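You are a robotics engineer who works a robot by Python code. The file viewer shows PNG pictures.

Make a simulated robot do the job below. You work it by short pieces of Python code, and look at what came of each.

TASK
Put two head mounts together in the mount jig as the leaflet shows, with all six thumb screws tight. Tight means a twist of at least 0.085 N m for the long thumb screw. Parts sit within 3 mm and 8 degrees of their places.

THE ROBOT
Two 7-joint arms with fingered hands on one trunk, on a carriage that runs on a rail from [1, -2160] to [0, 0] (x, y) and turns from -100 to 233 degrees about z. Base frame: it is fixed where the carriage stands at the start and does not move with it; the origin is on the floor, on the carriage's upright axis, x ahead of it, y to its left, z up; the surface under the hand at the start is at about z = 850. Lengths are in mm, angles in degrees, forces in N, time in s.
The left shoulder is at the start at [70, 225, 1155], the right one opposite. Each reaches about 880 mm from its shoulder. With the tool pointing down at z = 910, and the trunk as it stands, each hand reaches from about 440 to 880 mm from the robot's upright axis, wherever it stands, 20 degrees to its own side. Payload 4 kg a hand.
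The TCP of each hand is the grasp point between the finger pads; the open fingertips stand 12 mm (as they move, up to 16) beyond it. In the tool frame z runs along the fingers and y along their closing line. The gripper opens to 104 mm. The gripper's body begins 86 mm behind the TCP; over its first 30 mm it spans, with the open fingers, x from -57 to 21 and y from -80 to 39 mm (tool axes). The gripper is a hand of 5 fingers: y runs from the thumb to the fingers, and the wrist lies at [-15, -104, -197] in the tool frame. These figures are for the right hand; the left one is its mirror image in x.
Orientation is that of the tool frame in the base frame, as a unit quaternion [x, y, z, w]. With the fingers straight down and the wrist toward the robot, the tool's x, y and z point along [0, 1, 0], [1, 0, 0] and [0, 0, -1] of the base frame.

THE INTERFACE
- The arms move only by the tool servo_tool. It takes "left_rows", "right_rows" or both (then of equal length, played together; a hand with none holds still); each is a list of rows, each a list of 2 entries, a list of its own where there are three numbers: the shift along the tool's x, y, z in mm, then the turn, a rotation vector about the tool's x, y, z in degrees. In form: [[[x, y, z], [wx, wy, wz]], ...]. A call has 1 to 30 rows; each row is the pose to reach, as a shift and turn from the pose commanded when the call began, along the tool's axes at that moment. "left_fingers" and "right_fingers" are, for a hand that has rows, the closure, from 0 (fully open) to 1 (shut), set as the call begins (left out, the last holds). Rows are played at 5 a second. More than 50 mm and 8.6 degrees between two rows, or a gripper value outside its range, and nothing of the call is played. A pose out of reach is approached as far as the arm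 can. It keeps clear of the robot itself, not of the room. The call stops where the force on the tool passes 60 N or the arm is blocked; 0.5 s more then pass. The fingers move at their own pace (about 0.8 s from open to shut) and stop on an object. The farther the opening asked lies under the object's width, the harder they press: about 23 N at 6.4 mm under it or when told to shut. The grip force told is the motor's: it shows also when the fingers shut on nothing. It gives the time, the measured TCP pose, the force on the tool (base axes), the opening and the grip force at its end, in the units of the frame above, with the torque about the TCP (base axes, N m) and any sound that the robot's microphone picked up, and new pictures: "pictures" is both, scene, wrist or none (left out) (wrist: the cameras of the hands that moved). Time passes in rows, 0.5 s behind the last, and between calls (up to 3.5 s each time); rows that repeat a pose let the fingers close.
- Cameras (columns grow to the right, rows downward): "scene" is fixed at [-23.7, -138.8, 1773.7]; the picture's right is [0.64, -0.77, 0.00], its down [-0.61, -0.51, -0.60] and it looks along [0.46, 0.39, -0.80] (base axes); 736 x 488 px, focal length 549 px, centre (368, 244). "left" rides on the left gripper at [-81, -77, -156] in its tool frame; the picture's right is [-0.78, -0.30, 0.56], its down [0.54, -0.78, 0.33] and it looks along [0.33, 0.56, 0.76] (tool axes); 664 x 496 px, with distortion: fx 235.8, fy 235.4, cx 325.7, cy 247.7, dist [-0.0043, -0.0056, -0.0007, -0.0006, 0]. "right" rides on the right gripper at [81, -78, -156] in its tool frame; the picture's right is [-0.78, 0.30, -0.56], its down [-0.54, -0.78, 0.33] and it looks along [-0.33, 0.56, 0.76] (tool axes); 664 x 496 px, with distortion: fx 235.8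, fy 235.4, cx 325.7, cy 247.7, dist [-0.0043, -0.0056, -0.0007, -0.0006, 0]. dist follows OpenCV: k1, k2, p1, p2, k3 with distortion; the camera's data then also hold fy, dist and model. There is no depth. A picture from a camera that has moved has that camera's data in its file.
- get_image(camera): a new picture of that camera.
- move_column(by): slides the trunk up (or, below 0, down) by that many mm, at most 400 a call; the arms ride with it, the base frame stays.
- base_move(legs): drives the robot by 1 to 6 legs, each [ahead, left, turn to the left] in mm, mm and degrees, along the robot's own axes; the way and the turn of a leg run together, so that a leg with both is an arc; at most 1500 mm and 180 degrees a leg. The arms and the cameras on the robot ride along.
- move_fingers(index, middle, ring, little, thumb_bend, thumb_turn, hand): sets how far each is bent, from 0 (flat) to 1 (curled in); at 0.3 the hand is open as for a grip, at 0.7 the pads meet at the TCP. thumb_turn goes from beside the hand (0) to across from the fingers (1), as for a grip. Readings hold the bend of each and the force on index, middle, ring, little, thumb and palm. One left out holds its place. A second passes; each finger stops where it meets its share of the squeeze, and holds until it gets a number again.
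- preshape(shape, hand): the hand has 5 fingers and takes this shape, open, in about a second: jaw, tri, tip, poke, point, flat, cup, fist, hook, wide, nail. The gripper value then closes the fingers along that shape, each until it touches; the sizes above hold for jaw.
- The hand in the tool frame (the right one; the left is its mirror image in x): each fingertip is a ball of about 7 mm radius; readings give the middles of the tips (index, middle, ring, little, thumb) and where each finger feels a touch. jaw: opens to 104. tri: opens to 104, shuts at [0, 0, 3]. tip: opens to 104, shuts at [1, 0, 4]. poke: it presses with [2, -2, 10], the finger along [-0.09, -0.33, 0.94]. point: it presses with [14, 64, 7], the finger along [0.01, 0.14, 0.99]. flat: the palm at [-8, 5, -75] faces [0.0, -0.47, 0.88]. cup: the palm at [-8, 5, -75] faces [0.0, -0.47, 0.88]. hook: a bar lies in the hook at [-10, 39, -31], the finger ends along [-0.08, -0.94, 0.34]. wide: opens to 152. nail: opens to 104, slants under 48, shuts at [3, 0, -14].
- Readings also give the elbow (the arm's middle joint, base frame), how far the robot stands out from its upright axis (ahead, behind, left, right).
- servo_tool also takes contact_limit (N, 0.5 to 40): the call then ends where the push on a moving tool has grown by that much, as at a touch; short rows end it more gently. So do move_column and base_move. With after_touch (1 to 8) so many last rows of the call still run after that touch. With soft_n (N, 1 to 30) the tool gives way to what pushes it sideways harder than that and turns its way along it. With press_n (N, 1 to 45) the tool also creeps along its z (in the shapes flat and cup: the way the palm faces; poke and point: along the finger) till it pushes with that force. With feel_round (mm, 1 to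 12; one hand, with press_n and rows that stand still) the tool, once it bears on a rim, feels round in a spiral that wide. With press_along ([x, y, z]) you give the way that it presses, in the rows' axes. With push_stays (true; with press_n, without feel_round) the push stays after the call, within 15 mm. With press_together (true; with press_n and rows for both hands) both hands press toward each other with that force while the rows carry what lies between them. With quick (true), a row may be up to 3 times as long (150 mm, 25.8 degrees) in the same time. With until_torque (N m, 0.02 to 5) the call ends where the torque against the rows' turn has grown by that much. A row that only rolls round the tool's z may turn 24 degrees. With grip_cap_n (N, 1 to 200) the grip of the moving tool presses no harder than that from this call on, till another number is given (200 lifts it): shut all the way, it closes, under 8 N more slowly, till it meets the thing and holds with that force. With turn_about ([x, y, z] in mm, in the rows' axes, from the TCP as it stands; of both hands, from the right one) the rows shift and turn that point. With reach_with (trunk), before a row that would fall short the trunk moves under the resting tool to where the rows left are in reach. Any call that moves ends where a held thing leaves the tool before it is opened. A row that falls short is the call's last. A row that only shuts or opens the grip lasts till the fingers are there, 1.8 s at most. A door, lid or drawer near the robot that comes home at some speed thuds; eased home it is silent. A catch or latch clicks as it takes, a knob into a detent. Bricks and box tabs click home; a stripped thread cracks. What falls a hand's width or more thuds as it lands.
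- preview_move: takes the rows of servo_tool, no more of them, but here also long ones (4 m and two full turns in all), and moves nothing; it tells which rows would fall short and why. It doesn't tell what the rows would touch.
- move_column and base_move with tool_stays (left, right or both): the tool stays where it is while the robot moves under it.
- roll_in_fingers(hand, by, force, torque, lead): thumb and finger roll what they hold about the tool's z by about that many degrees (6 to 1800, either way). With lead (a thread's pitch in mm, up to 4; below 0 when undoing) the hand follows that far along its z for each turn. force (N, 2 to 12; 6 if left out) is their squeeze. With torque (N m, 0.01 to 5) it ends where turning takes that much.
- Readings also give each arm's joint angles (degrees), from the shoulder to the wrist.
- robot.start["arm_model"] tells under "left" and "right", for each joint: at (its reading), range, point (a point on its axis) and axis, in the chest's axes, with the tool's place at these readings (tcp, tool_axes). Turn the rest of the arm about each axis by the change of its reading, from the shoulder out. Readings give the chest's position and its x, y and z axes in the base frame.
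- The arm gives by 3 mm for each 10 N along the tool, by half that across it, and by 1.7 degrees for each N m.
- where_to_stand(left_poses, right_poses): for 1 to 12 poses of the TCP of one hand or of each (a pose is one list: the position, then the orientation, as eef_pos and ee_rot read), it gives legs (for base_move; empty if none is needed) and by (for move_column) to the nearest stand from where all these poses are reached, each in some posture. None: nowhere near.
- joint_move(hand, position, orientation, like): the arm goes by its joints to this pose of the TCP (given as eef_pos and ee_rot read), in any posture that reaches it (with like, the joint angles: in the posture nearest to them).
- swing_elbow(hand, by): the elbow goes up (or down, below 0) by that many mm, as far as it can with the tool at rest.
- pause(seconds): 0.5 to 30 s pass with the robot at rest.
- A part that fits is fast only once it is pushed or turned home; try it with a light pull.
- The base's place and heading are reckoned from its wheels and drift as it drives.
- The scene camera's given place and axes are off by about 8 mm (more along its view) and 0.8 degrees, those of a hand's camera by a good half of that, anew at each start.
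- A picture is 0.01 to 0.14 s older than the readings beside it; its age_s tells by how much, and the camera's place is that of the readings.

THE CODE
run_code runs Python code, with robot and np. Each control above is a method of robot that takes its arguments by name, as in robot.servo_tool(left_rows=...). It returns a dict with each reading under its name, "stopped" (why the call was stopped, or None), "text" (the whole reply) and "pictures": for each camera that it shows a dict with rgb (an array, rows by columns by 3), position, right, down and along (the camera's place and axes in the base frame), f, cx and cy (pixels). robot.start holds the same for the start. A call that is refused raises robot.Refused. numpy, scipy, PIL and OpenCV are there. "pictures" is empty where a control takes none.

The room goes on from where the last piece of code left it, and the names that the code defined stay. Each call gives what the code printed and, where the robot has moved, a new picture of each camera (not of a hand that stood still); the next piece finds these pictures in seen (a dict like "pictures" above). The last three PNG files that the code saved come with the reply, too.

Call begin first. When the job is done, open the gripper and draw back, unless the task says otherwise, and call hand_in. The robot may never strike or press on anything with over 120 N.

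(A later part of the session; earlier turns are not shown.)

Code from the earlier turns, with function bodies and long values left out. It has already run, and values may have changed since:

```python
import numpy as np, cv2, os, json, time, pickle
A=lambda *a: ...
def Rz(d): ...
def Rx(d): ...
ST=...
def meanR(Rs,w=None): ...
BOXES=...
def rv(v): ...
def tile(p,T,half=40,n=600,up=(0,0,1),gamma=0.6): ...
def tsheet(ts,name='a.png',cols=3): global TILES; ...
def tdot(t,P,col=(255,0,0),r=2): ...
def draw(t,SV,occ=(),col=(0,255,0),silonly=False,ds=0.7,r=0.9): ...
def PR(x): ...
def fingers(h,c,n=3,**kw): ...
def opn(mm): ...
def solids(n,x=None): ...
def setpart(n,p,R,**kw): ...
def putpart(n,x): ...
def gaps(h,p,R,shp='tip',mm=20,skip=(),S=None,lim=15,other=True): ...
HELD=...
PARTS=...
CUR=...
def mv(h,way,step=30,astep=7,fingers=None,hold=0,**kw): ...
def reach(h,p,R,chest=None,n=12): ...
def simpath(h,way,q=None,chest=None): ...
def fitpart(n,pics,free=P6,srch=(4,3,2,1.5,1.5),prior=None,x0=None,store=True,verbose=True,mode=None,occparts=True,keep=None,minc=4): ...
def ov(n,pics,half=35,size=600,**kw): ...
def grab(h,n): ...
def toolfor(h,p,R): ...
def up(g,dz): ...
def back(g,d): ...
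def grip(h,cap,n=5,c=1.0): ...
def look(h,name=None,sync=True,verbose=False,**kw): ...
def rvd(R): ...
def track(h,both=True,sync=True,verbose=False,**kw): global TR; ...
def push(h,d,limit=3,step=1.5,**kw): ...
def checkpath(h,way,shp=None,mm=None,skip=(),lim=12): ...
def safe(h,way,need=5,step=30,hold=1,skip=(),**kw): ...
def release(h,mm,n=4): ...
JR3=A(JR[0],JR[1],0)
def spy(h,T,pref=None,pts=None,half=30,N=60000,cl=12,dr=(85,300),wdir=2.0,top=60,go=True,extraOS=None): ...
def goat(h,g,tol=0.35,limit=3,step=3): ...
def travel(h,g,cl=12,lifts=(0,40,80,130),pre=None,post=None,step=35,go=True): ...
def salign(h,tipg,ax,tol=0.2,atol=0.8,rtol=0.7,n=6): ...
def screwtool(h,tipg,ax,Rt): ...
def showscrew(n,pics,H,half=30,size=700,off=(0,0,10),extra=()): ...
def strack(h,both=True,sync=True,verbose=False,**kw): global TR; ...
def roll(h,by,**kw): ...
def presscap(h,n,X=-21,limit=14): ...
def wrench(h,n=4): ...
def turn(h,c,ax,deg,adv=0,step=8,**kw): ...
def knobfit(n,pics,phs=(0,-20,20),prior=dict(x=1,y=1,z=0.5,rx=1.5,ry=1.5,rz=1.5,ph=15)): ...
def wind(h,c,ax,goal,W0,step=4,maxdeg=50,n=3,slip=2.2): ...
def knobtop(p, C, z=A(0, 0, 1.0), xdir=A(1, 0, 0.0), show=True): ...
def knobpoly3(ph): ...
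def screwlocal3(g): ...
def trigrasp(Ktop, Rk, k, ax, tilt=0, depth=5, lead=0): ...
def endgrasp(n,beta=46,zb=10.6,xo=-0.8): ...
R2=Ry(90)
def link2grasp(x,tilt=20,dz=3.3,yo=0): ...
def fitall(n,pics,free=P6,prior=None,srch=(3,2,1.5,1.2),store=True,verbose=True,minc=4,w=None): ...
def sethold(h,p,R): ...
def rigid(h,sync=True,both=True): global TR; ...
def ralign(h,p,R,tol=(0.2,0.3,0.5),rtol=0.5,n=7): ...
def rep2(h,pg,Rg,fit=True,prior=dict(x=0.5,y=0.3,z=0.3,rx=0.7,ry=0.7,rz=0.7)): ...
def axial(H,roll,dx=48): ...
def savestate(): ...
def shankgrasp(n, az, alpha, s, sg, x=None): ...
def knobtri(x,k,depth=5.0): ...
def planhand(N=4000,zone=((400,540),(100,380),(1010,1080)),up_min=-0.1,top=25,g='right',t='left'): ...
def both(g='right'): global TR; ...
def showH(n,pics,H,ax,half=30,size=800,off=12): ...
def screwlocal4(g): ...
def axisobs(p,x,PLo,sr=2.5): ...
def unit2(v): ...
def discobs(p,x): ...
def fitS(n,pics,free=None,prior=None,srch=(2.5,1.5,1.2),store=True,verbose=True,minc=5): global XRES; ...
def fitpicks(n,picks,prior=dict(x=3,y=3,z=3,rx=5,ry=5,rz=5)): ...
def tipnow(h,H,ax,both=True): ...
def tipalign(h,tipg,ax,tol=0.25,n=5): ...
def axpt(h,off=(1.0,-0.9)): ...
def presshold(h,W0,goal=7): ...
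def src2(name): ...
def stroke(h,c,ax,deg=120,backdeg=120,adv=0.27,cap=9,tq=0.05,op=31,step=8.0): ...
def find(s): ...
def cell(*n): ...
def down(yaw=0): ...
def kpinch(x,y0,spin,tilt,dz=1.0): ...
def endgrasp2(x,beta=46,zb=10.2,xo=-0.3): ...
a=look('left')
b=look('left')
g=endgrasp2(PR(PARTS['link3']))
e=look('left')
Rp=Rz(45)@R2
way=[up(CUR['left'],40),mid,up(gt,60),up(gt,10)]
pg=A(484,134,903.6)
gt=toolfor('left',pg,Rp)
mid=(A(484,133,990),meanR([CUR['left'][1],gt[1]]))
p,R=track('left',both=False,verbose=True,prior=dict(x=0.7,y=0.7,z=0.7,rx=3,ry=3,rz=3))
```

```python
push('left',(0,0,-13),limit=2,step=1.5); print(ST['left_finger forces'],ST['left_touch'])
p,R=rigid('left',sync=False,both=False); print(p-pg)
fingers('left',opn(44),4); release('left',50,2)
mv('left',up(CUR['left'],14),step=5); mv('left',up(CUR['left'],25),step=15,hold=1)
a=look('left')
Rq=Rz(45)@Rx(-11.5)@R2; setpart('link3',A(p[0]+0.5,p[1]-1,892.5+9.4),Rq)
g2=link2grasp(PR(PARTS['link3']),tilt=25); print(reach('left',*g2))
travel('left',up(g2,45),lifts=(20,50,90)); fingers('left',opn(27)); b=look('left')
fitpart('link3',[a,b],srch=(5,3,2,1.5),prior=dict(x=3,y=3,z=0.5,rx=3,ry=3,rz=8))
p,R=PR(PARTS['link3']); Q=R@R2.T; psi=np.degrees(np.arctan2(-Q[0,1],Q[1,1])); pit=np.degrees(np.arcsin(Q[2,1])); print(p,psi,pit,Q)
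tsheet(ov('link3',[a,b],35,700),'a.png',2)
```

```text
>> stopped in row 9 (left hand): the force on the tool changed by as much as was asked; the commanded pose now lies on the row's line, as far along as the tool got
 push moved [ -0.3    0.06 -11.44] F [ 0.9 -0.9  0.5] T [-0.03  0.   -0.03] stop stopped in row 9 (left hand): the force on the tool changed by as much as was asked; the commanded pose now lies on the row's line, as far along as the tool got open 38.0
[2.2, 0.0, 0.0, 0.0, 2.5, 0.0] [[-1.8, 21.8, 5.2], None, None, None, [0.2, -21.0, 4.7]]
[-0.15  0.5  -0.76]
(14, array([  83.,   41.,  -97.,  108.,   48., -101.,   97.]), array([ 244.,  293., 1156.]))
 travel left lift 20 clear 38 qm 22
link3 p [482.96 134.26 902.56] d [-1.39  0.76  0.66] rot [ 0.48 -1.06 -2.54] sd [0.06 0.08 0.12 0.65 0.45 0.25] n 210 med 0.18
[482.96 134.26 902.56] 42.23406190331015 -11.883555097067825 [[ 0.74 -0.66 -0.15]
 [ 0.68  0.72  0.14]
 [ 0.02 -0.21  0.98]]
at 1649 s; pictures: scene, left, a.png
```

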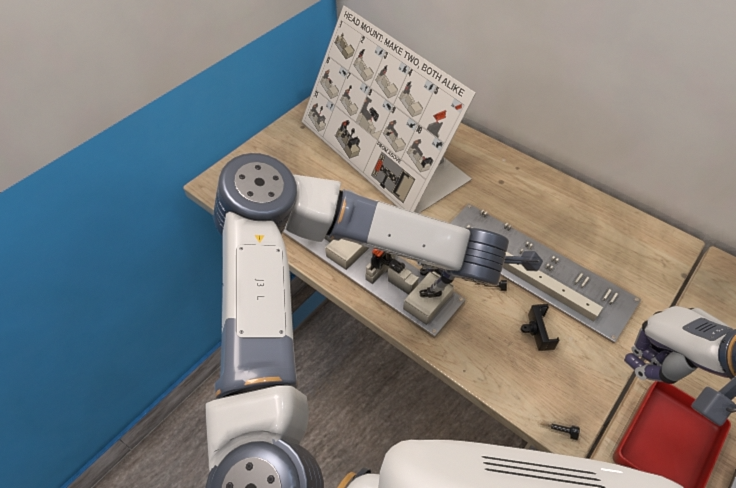

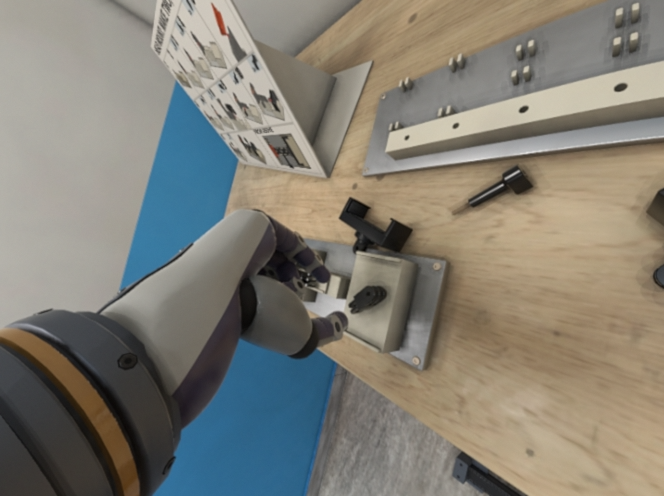

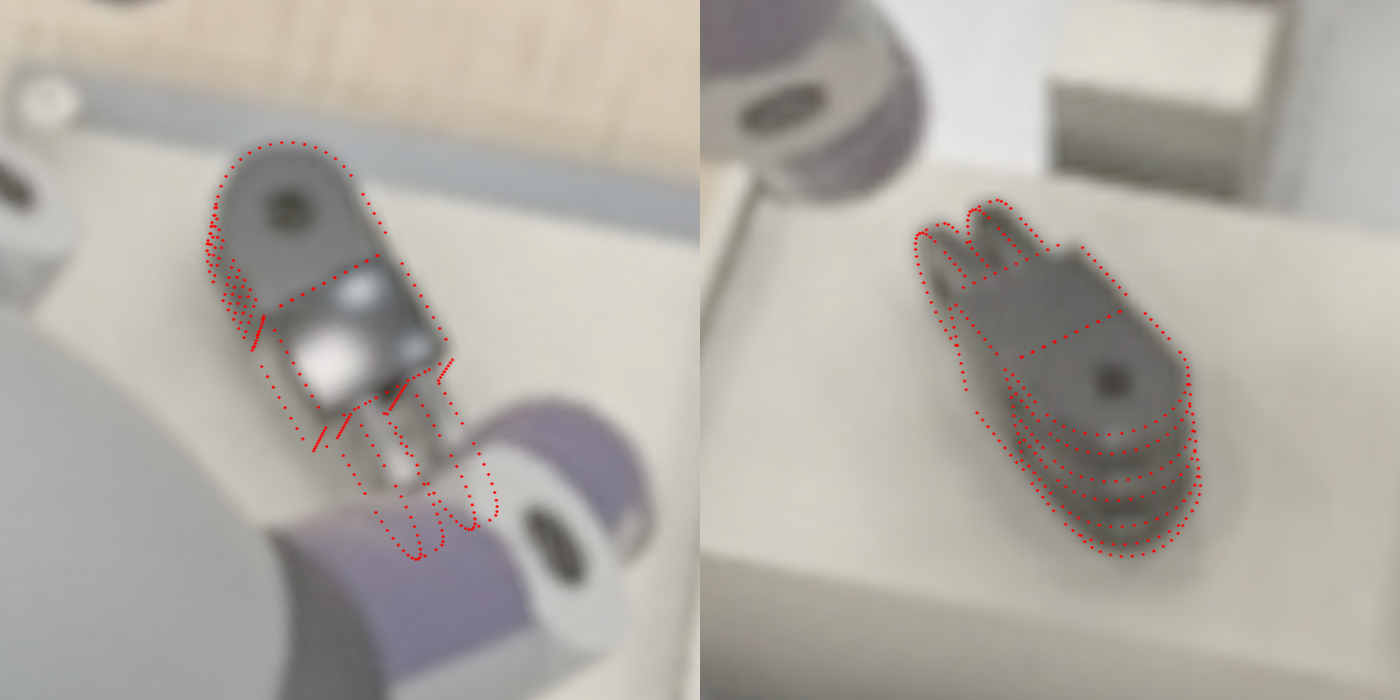

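```python
setpart('link3',p,Rz(psi)@Rx(pit)@R2); fitpart('link3',[a,b],free=['x','y','z','rz'],srch=(2,1.5))
g2=link2grasp(PR(PARTS['link3']),tilt=22,dz=3.0); print(gaps('left',*g2,mm=26))
safe('left',up(g2,12),need=2,step=15); look('left'); print(simpath('left',[g2]))
goat('left',g2)
grip('left',10,n=8)
e=look('left'); fitpart('link3',[e],free=['x','y','rz'],srch=(3,2,1.5),prior=dict(x=0.7,y=0.7,rz=2)); grab('left','link3')
mv('left',up(CUR['left'],20),step=8,hold=1)
print(HELD['left'][1],ST['left_opening'],ST['left_finger forces'],ST['left_fingertips'])
assert ST['left_finger forces'][0]>5
pl,Rl=PR(PARTS['link2']); Hc=pl+Rl@A(0,-14,0)
pg=A(Hc[0],Hc[1]-14.3,911.8); gt=toolfor('left',pg+A(0,0,20),R2)
safe('left',[up(CUR['left'],25),up(gt,15),gt],need=3,step=20)
T=JR3+A(0,-46,918)
a=spy('right',T,[(0.1,-1,0.45),(0.0,-1,0.6)],pts=[T+A(0,-3,8),T+A(3,-6,0)],N=30000,half=32,dr=(100,260))
rigid('left'); print(ST['left_fingertips'])
tsheet([draw(t,solids('link2'),col=(0,255,0),ds=1.5) for t in ov('link3',TR,30,800,T=T+A(0,-10,10))],'a.png',2)
```

```text
link3 p [482.95 134.23 902.63] d [-0.01 -0.03  0.07] rot [0.   0.   0.02] sd [0.06 0.08 0.13 0.23] n 219 med 0.21
{'static': (5.4, [0, -21, 3]), 'link3': (5.8, [0, 20, 4])}
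 path {'link3': (7.4, [0, -20, 3], [482, 134, 921])} ik 0.000 qmargin 26 forearm 174 [ 102.   40. -118.  112.   57.  -86.  105.]
(np.float64(0.001), 28, array([ 101.,   39., -119.,  111.,   55.,  -85.,  106.]), array([ 246.,  289., 1233.]))
  at goal err (tool axes) [ 0.3   0.06 -0.3 ] rot [-0.11 -0.2   0.18] F [-0.5 -0.2 -0.2]
grip left open 12.2 force 9.8 [9.5, 0.1, 0.1, 0.0, 9.4, 0.0] tips [-0.6, 12.8, 4.4] [0.0, -12.6, 2.8] F [-0.1  0.3  0. ]
link3 p [483.32 135.48 902.63] d [0.37 1.25 0.  ] rot [ 0.    0.   -0.82] sd [0.1  0.12 0.42] n 69 med 0.20
[-1.32  0.49  6.68] 12.2 [9.5, 0.0, 0.0, 0.0, 9.5, 0.1] [[-0.6, 12.8, 4.4], [7.6, -3.0, -58.7], [24.9, -5.2, -65.1], [36.1, -5.4, -70.0], [0.0, -12.6, 2.8]]
 path {'screw2': (10.1, [19, -3, 12], [484, 194, 953]), 'link2': (5.3, [8, 2, 18], [484, 194, 938])} ik 0.001 qmargin 20 forearm 160 [ 110.   54. -127.  117.   44.  -63.   62.]
 spy right dir [-0.03 -0.95  0.32] dist 125 res 3.11 clear 10 q [ 62. -10. -74.  44.  19.  -5.  22.]
  err 0.7 nloc (6, 293) [0.06 0.17 0.1 ]
[[-0.6, 12.8, 4.4], [7.1, -2.3, -59.5], [24.8, -5.5, -66.4], [37.2, -5.0, -71.0], [-0.5, -13.1, 3.0]]
at 1662 s; pictures: scene, right, left, a.png
```

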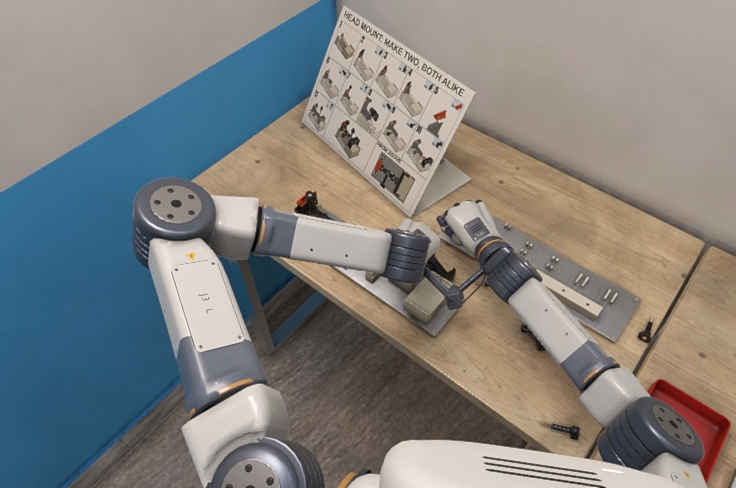

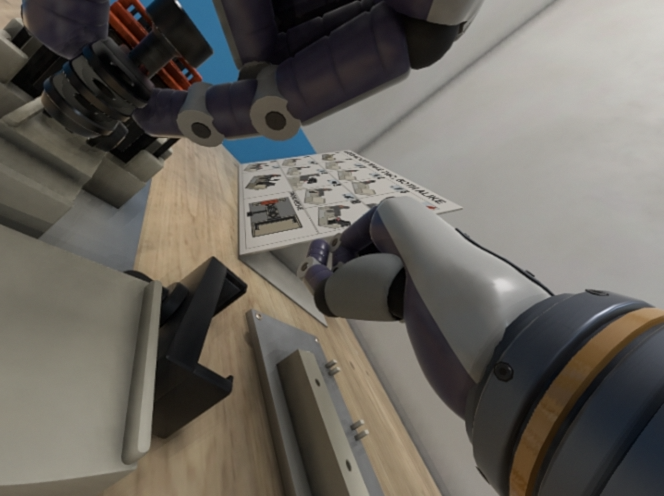

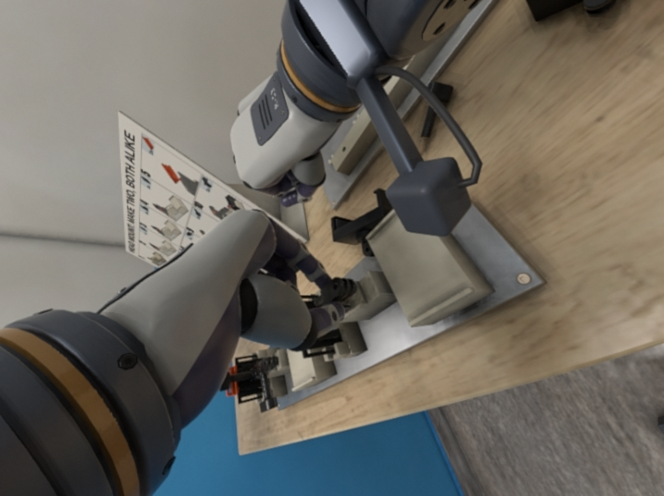

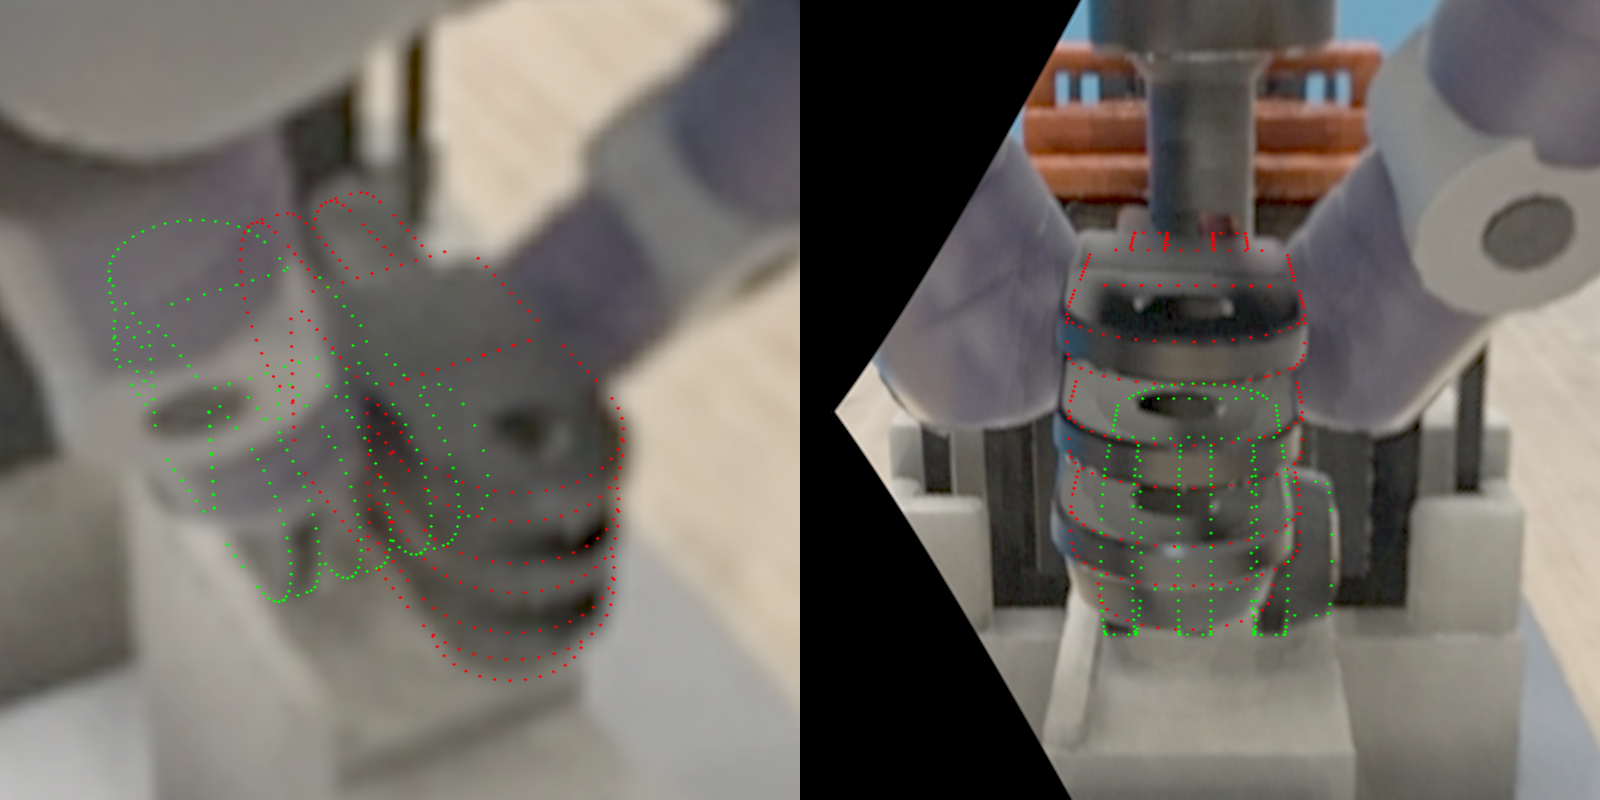

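```python
print(gaps('left',*toolfor('left',pg,R2),mm=12,lim=30))
safe('right',[CUR['right'][0]+A(0,-20,0)],need=5,step=10)
print(gaps('left',*toolfor('left',pg,R2),mm=12,lim=30))
rigid('left'); print(TR[1]['nloc'])
def multifit(n,pics,starts,pg,Rg,prior=dict(x=1,y=1,z=1,rx=2,ry=2,rz=2)):
    p1,R1=PR(PARTS[n]); res=[]
    for d,r in starts:
        setpart(n,p1+A(d),rv(np.radians(r))@R1); x=fitall(n,pics,prior=prior,verbose=False,store=False); p,R=PR(x)
        print(d,r,p-pg,rvd(R@Rg.T),x['_n'],'%.3f'%x['_med']); res.append((x['_med']/x['_n'],x))
    putpart(n,min(res,key=lambda v:v[0])[1])
multifit('link3',TR,[((0,0,dz),(dr,0,0)) for dr in (0,3,6,9) for dz in (0,1)],pg,R2)
tsheet(ov('link3',TR,24,900),'a.png',2)
```

```text
{'static': (2.5, [0, -14, 3]), 'fork1': (29.8, [0, 13, 4]), 'screw2': (10.4, [38, -2, -45]), 'link2': (1.7, [0, 13, 4])}
 path {} ik 0.000 qmargin 17 forearm 66 [ 61.  -6. -74.  51.  16.  -7.  25.]
{'static': (2.5, [0, -14, 3]), 'fork1': (29.8, [0, 13, 4]), 'screw2': (10.4, [38, -2, -45]), 'link2': (1.7, [0, 13, 4])}
(4, 355)
(0, 0, 0) (0, 0, 0) [-1.09 -0.79 19.88] [-0.13  3.29  1.79] 278 0.267
(0, 0, 1) (0, 0, 0) [-1.26 -0.9  20.67] [1.95 2.33 2.37] 315 0.262
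(0, 0, 0) (3, 0, 0) [-1.23 -0.83 20.63] [2.23 1.93 2.32] 299 0.250
(0, 0, 1) (3, 0, 0) [-1.26 -0.91 20.68] [1.95 2.27 2.35] 314 0.259
(0, 0, 0) (6, 0, 0) [-1.13 -0.91 19.94] [6.54 0.31 1.59] 254 0.356
(0, 0, 1) (6, 0, 0) [-1.25 -0.87 20.68] [2.12 2.33 2.42] 316 0.267
(0, 0, 0) (9, 0, 0) [-1.04 -1.04 19.62] [ 8.   -1.79  0.24] 273 0.308
(0, 0, 1) (9, 0, 0) [-1.13 -0.91 20.01] [6.65 0.41 1.57] 264 0.378
at 1663 s; pictures: scene, right, a.png
```

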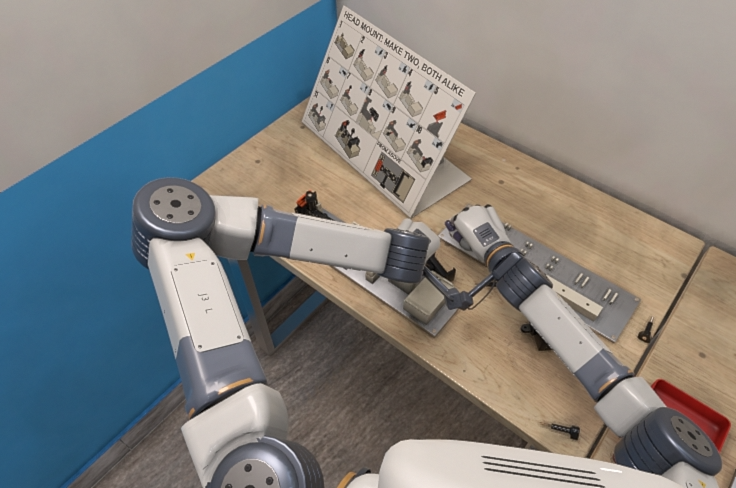

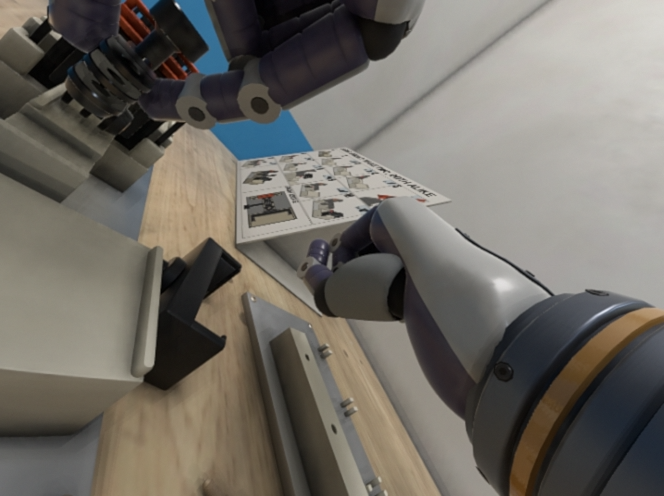

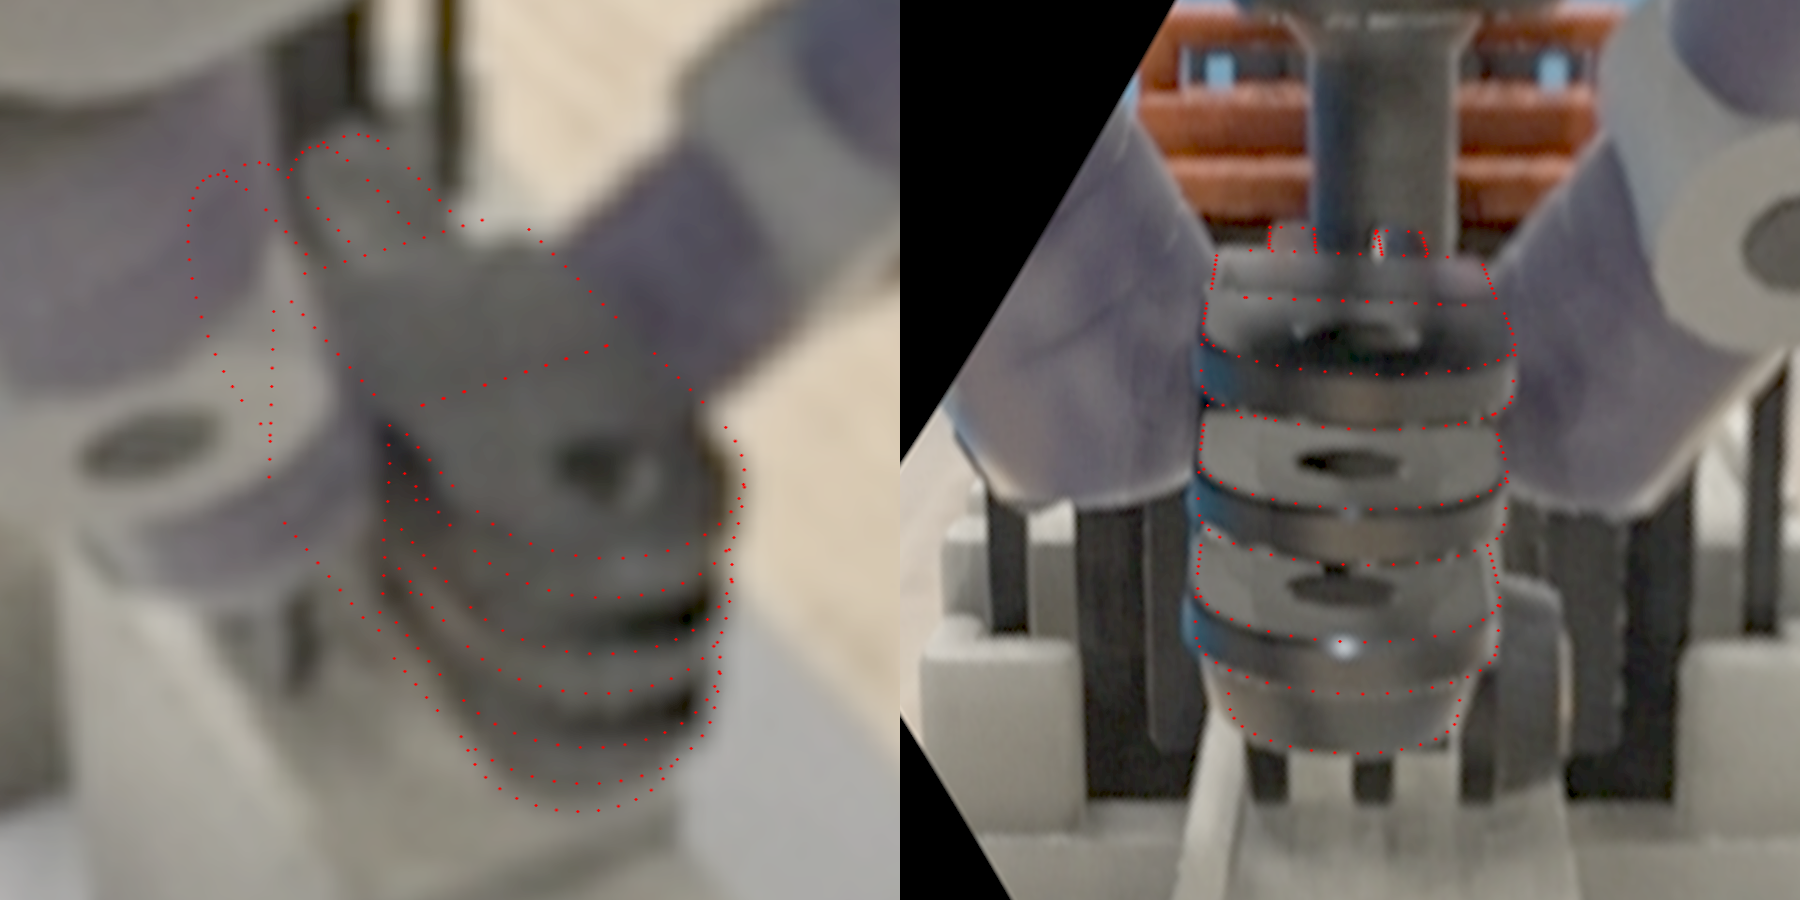

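```python
sethold('left',pg+A(-1.3,-0.88,20.65),rv(np.radians([2.1,2.2,2.1]))@R2)
fitall('link2',TR[1:],free=['x','rz'],prior=dict(x=0.5,rz=0.7),srch=(1.5,1.2),store=False)
ralign('left',pg+A(0,0,16.5),R2)
rep2('left',pg,R2)
multi=[((0,0,dz),(dr,0,0)) for dr in (0,3) for dz in (0,)]
tsheet([draw(t,solids('link2'),col=(0,255,0),ds=2.5) for t in ov('link3',TR,24,900,T=T+A(0,-12,10))],'a.png',2)
```

```text
link2 p [484.87 223.82 911.85] d [0.25 0.   0.  ] rot [ 0.    0.   -0.23] sd [0.1  0.31] n 104 med 0.43
 ralign 7 err [-0.25  0.75 -0.22] rot [-0.34 -0.08  0.17]
 rigid [ 0.24 -0.75 16.74] [ 0.34  0.09 -0.17] F [-0.7  0.7 -0.2] cmd-act [ 0.   -0.   -0.02]
 fit   [ 0.28 -0.81 16.7 ] [ 0.29  0.18 -0.1 ] 326 0.29
at 1669 s; pictures: scene, left, a.png
```

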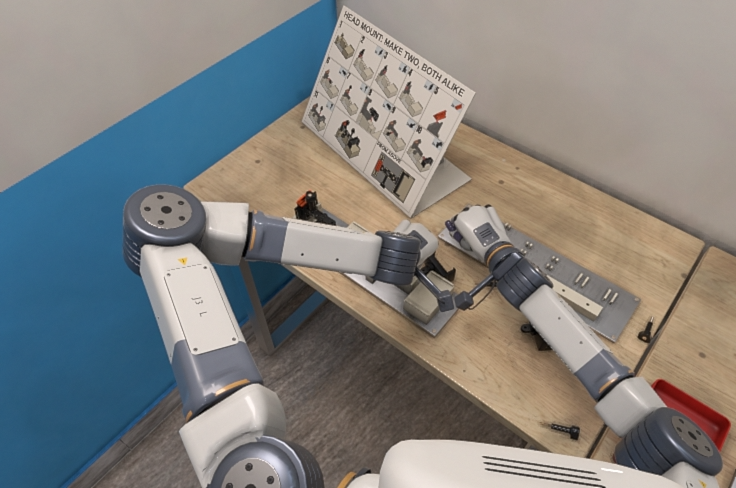

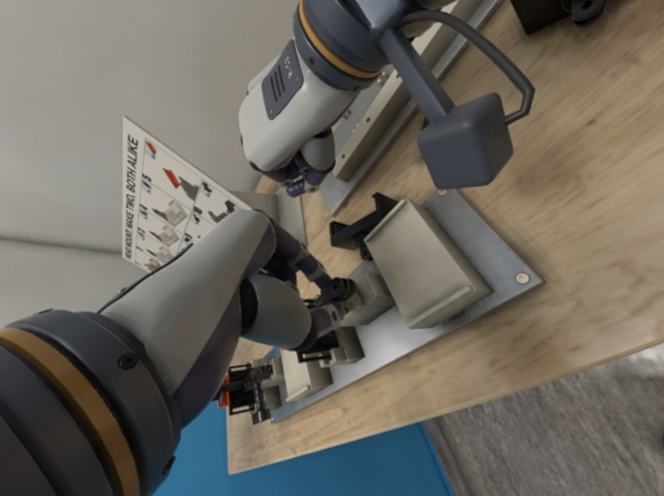

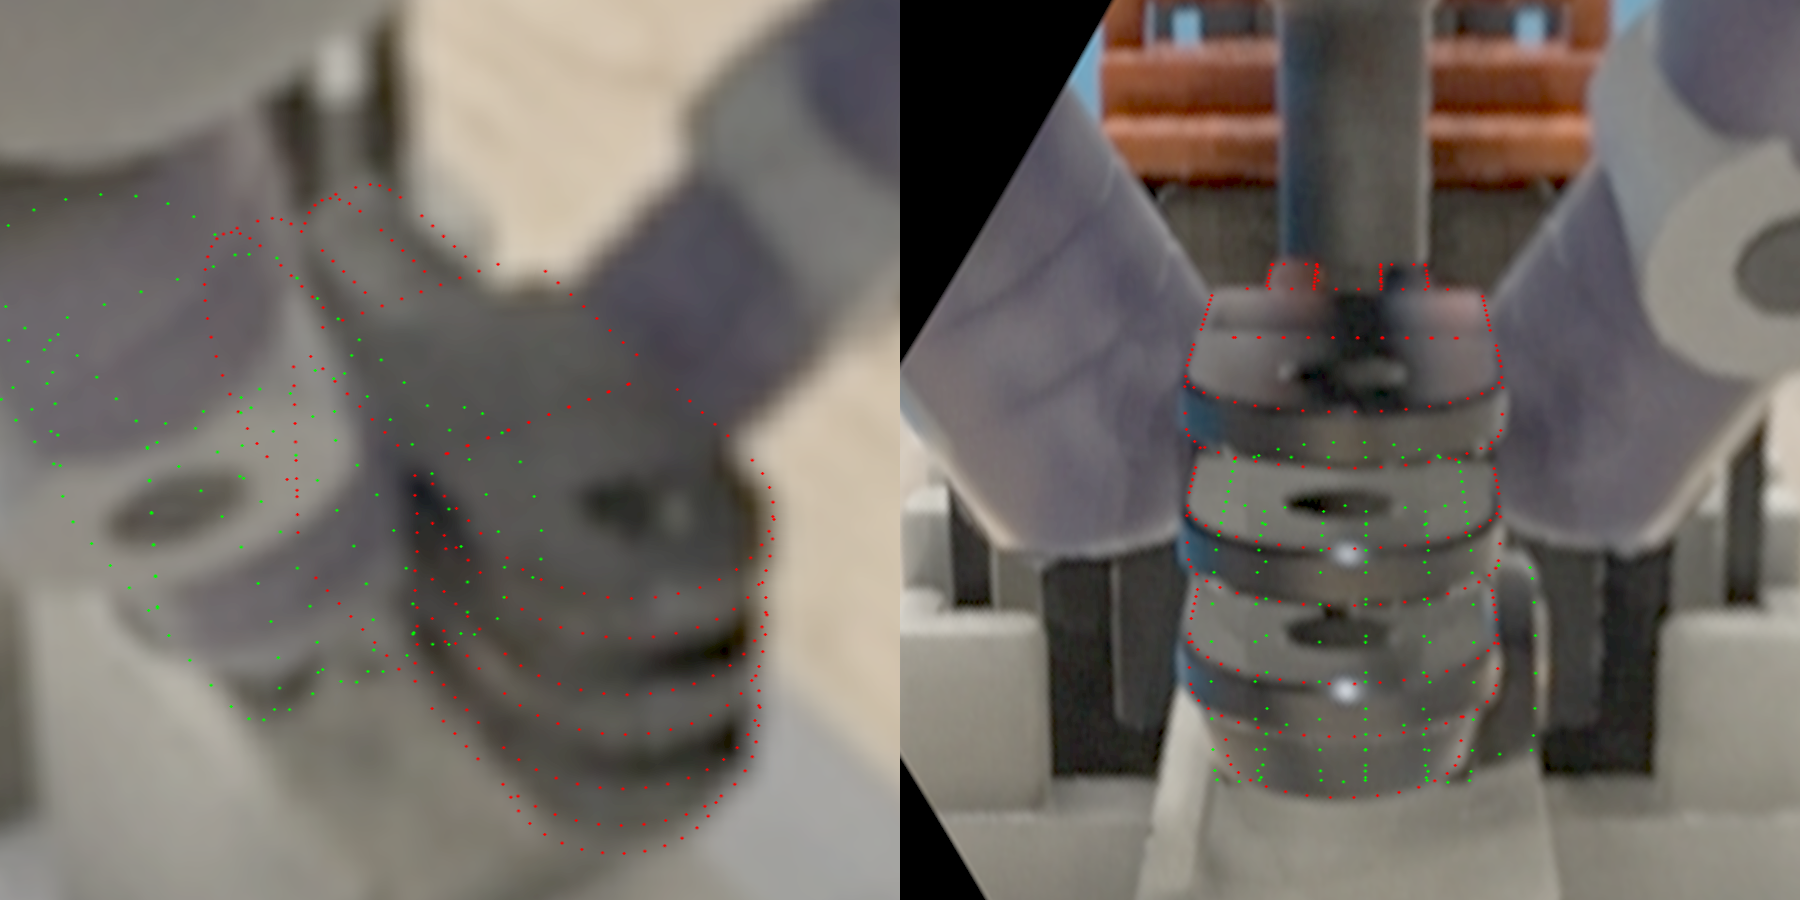

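```python
push('left',(0,0.5,-8),limit=2.5,step=1.0); rep2('left',pg,R2)
t1=[draw(t,solids('link2'),col=(0,255,0),ds=2.5) for t in ov('link3',TR,24,700,T=T+A(0,-12,0))][1:]
if not ST['stopped']:
    push('left',(0,0,-9.5),limit=2.5,step=1.0); rep2('left',pg,R2)
tsheet(t1+[draw(t,solids('link2'),col=(0,255,0),ds=2.5) for t in ov('link3',TR,24,700,T=T+A(0,-12,0))][1:],'a.png',2)
```

```text
push moved [-1.27 -0.52 -7.14] F [ 0.1 -0.7 -1.4] T [ 0.03 -0.01  0.02] stop None open 11.4
 rigid [-0.16  0.07  9.06] [ 0.35  0.07 -0.18] F [ 0.1 -0.7 -1.4] cmd-act [ 0.41 -0.32 -0.34]
 fit   [-0.11 -0.08  8.92] [-0.1   0.34 -0.67] 321 0.26
 push moved [-0.33 -1.27 -7.83] F [1.  0.  1.9] T [ 0.03 -0.02 -0.02] stop None open 11.4
 rigid [ 0.13  0.31 -0.21] [ 0.36  0.01 -0.18] F [1.  0.  1.9] cmd-act [ 0.12 -0.56 -0.57]
 fit   [0.11 0.23 0.09] [0.54 0.54 0.11] 257 0.29
at 1673 s; pictures: scene, left, a.png
```

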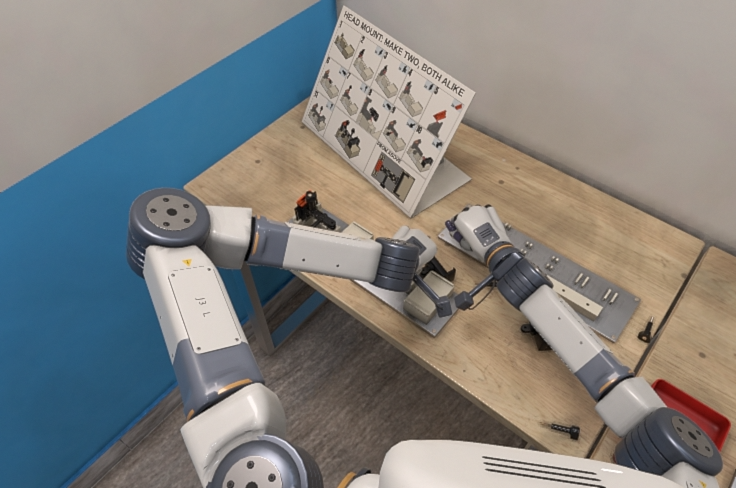

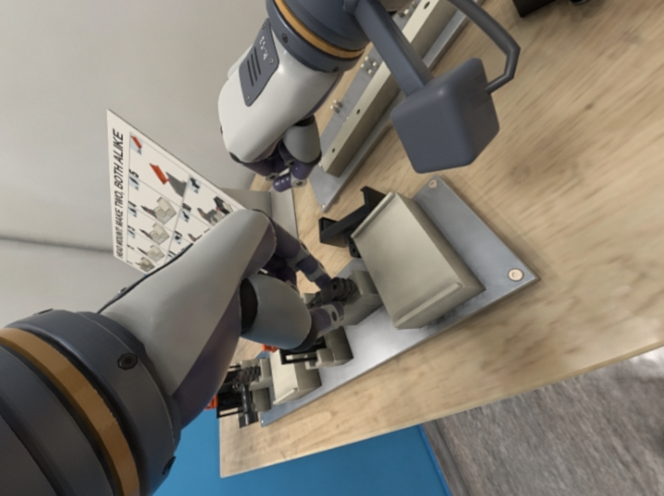

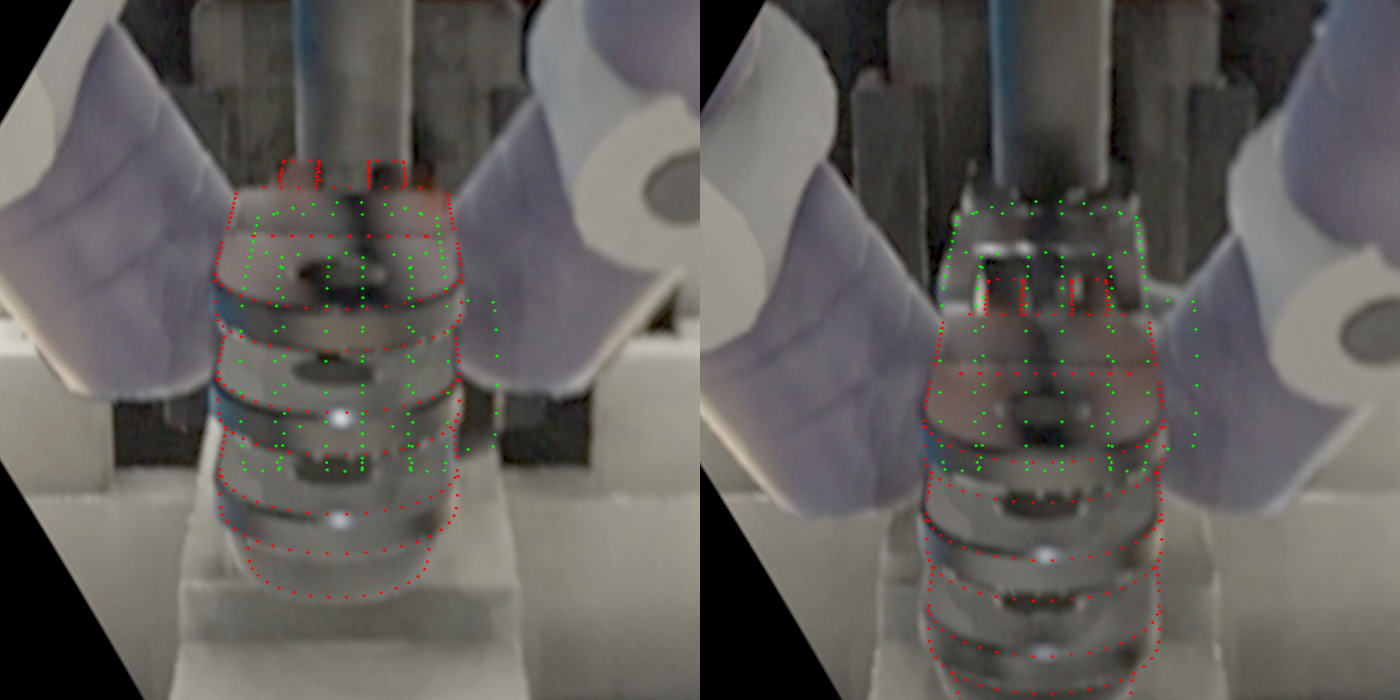

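```python
cell(162,163,164,165)
release('left',26)
mv('left',back(CUR['left'],12),step=4); mv('left',back(CUR['left'],30),step=15,hold=1)
a=look('left'); b=look('right',sync=False)
fitall('link3',[a,b],prior=dict(x=0.5,y=0.5,z=0.3,rx=1,ry=1,rz=1),srch=(1.5,1.2)); p,R=PR(PARTS['link3']); print(p-JR3,rvd(R@R2.T),'hole',p+R@A(0,14,0)-JR3,Hc-JR3)
tsheet(ov('link3',[a,b],30,700),'a.png',2)
```

```text
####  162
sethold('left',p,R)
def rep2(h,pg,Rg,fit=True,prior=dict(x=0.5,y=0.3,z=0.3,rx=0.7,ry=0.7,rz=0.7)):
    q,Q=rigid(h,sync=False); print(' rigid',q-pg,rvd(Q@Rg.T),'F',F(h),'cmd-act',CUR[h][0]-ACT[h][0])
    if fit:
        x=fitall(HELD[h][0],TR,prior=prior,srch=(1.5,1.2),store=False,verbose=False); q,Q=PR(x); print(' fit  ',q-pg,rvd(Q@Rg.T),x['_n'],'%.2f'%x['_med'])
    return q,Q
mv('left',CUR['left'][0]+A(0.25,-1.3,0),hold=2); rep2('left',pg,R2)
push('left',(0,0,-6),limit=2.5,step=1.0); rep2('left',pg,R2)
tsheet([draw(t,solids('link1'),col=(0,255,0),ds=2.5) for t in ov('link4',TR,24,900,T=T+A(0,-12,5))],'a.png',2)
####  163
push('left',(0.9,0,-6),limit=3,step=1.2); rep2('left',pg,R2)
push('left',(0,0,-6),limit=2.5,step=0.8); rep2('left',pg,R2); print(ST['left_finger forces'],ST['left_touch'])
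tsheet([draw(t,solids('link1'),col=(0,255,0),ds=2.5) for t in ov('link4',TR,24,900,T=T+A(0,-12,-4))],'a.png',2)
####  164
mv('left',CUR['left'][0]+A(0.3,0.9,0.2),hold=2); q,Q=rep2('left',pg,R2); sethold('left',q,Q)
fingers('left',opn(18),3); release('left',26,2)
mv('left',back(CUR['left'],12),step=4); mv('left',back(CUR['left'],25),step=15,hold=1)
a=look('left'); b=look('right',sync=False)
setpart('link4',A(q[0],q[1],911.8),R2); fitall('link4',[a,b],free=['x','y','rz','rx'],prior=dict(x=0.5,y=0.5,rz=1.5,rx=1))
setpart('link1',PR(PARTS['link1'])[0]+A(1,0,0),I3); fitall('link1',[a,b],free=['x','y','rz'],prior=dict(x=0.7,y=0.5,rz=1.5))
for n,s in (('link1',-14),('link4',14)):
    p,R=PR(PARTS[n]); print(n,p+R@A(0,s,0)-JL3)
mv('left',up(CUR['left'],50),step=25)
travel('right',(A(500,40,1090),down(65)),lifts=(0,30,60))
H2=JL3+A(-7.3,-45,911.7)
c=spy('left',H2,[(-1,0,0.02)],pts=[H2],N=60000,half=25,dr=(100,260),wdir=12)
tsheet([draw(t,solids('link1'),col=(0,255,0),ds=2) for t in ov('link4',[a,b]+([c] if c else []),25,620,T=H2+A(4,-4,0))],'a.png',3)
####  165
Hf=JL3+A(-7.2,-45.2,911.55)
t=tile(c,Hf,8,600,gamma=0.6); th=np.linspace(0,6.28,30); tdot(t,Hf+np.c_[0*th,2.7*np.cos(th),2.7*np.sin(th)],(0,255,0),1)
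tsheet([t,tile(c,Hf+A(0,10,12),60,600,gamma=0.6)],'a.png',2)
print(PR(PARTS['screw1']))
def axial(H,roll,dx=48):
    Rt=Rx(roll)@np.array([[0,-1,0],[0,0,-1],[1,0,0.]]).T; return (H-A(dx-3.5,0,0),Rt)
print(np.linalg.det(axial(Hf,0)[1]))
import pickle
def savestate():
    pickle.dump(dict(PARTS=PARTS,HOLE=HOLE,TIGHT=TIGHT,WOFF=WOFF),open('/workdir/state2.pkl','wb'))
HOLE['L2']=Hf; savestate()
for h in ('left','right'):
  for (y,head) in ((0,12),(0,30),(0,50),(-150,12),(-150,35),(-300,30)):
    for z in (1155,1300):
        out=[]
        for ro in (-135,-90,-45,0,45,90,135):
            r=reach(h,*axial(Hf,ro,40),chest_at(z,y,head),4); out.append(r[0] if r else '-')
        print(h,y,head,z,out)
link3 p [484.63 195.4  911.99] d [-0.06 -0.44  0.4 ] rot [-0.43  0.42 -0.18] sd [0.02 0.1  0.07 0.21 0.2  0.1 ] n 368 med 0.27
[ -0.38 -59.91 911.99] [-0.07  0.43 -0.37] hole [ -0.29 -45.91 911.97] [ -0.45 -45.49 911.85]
at 1677 s; pictures: scene, left, a.png
```

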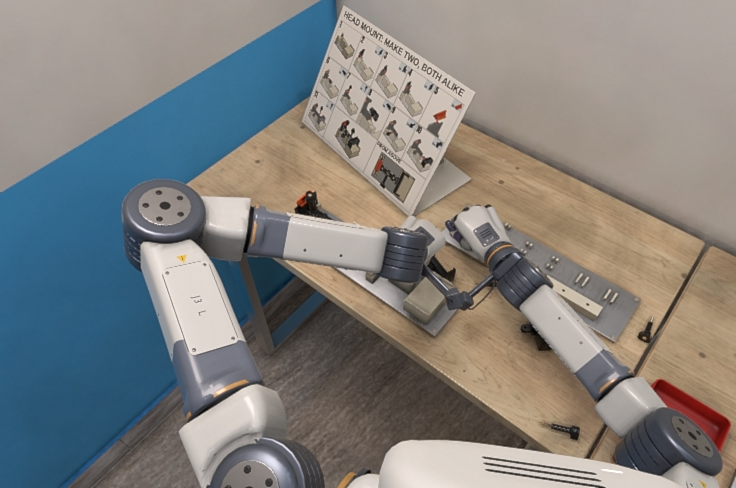

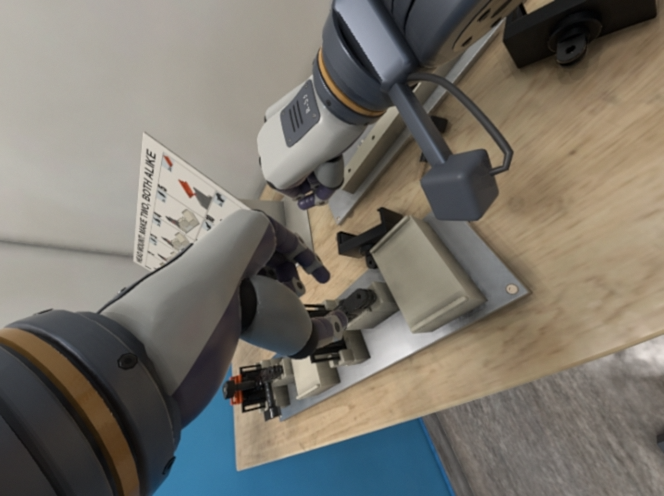

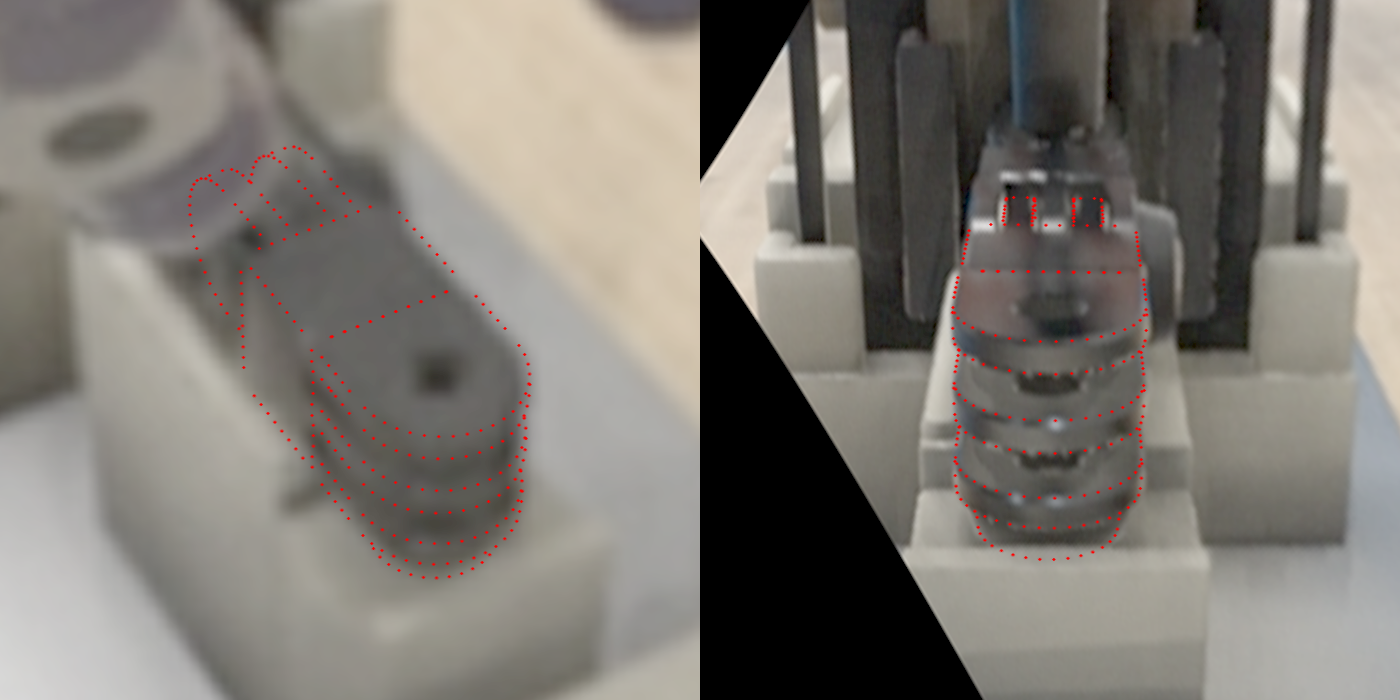

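```python
savestate(); BOXES['asmR']=([445,170,850],[525,275,965])
mv('left',up(CUR['left'],50),step=25)
safe('right',[CUR['right'][0]+A(0,-40,60)],need=8,step=20)
travel('right',(A(500,-160,1090),down(65)),lifts=(0,30,60))
H2=JR3+A(-7.8,-45.5,911.7)
c=spy('left',H2,[(-1,0,0.02)],pts=[H2],N=60000,half=25,dr=(100,260),wdir=12)
t=tile(c,H2,8,600,gamma=0.6); th=np.linspace(0,6.28,30); tdot(t,H2+np.c_[0*th,2.7*np.cos(th),2.7*np.sin(th)],(0,255,0),1)
print(c['position']-H2)
tsheet([t,tile(c,H2+A(0,10,12),60,600,gamma=0.6)],'a.png',2)
```

```text
path {} ik 0.000 qmargin 20 forearm 70 [ 66.   4. -75.  68.  21. -16.  27.]
 travel right lift 0 clear 52 qm 31
 spy left dir [-1.    0.02  0.04] dist 149 res 2.62 clear 22 q [  84.   79. -130.  112.  -57.  -72.  116.]
  err 1.5 nloc (13, 426) [0.14 0.1  0.09]
[-149.71   -2.04    6.81]
at 1684 s; pictures: scene, right, left, a.png
```

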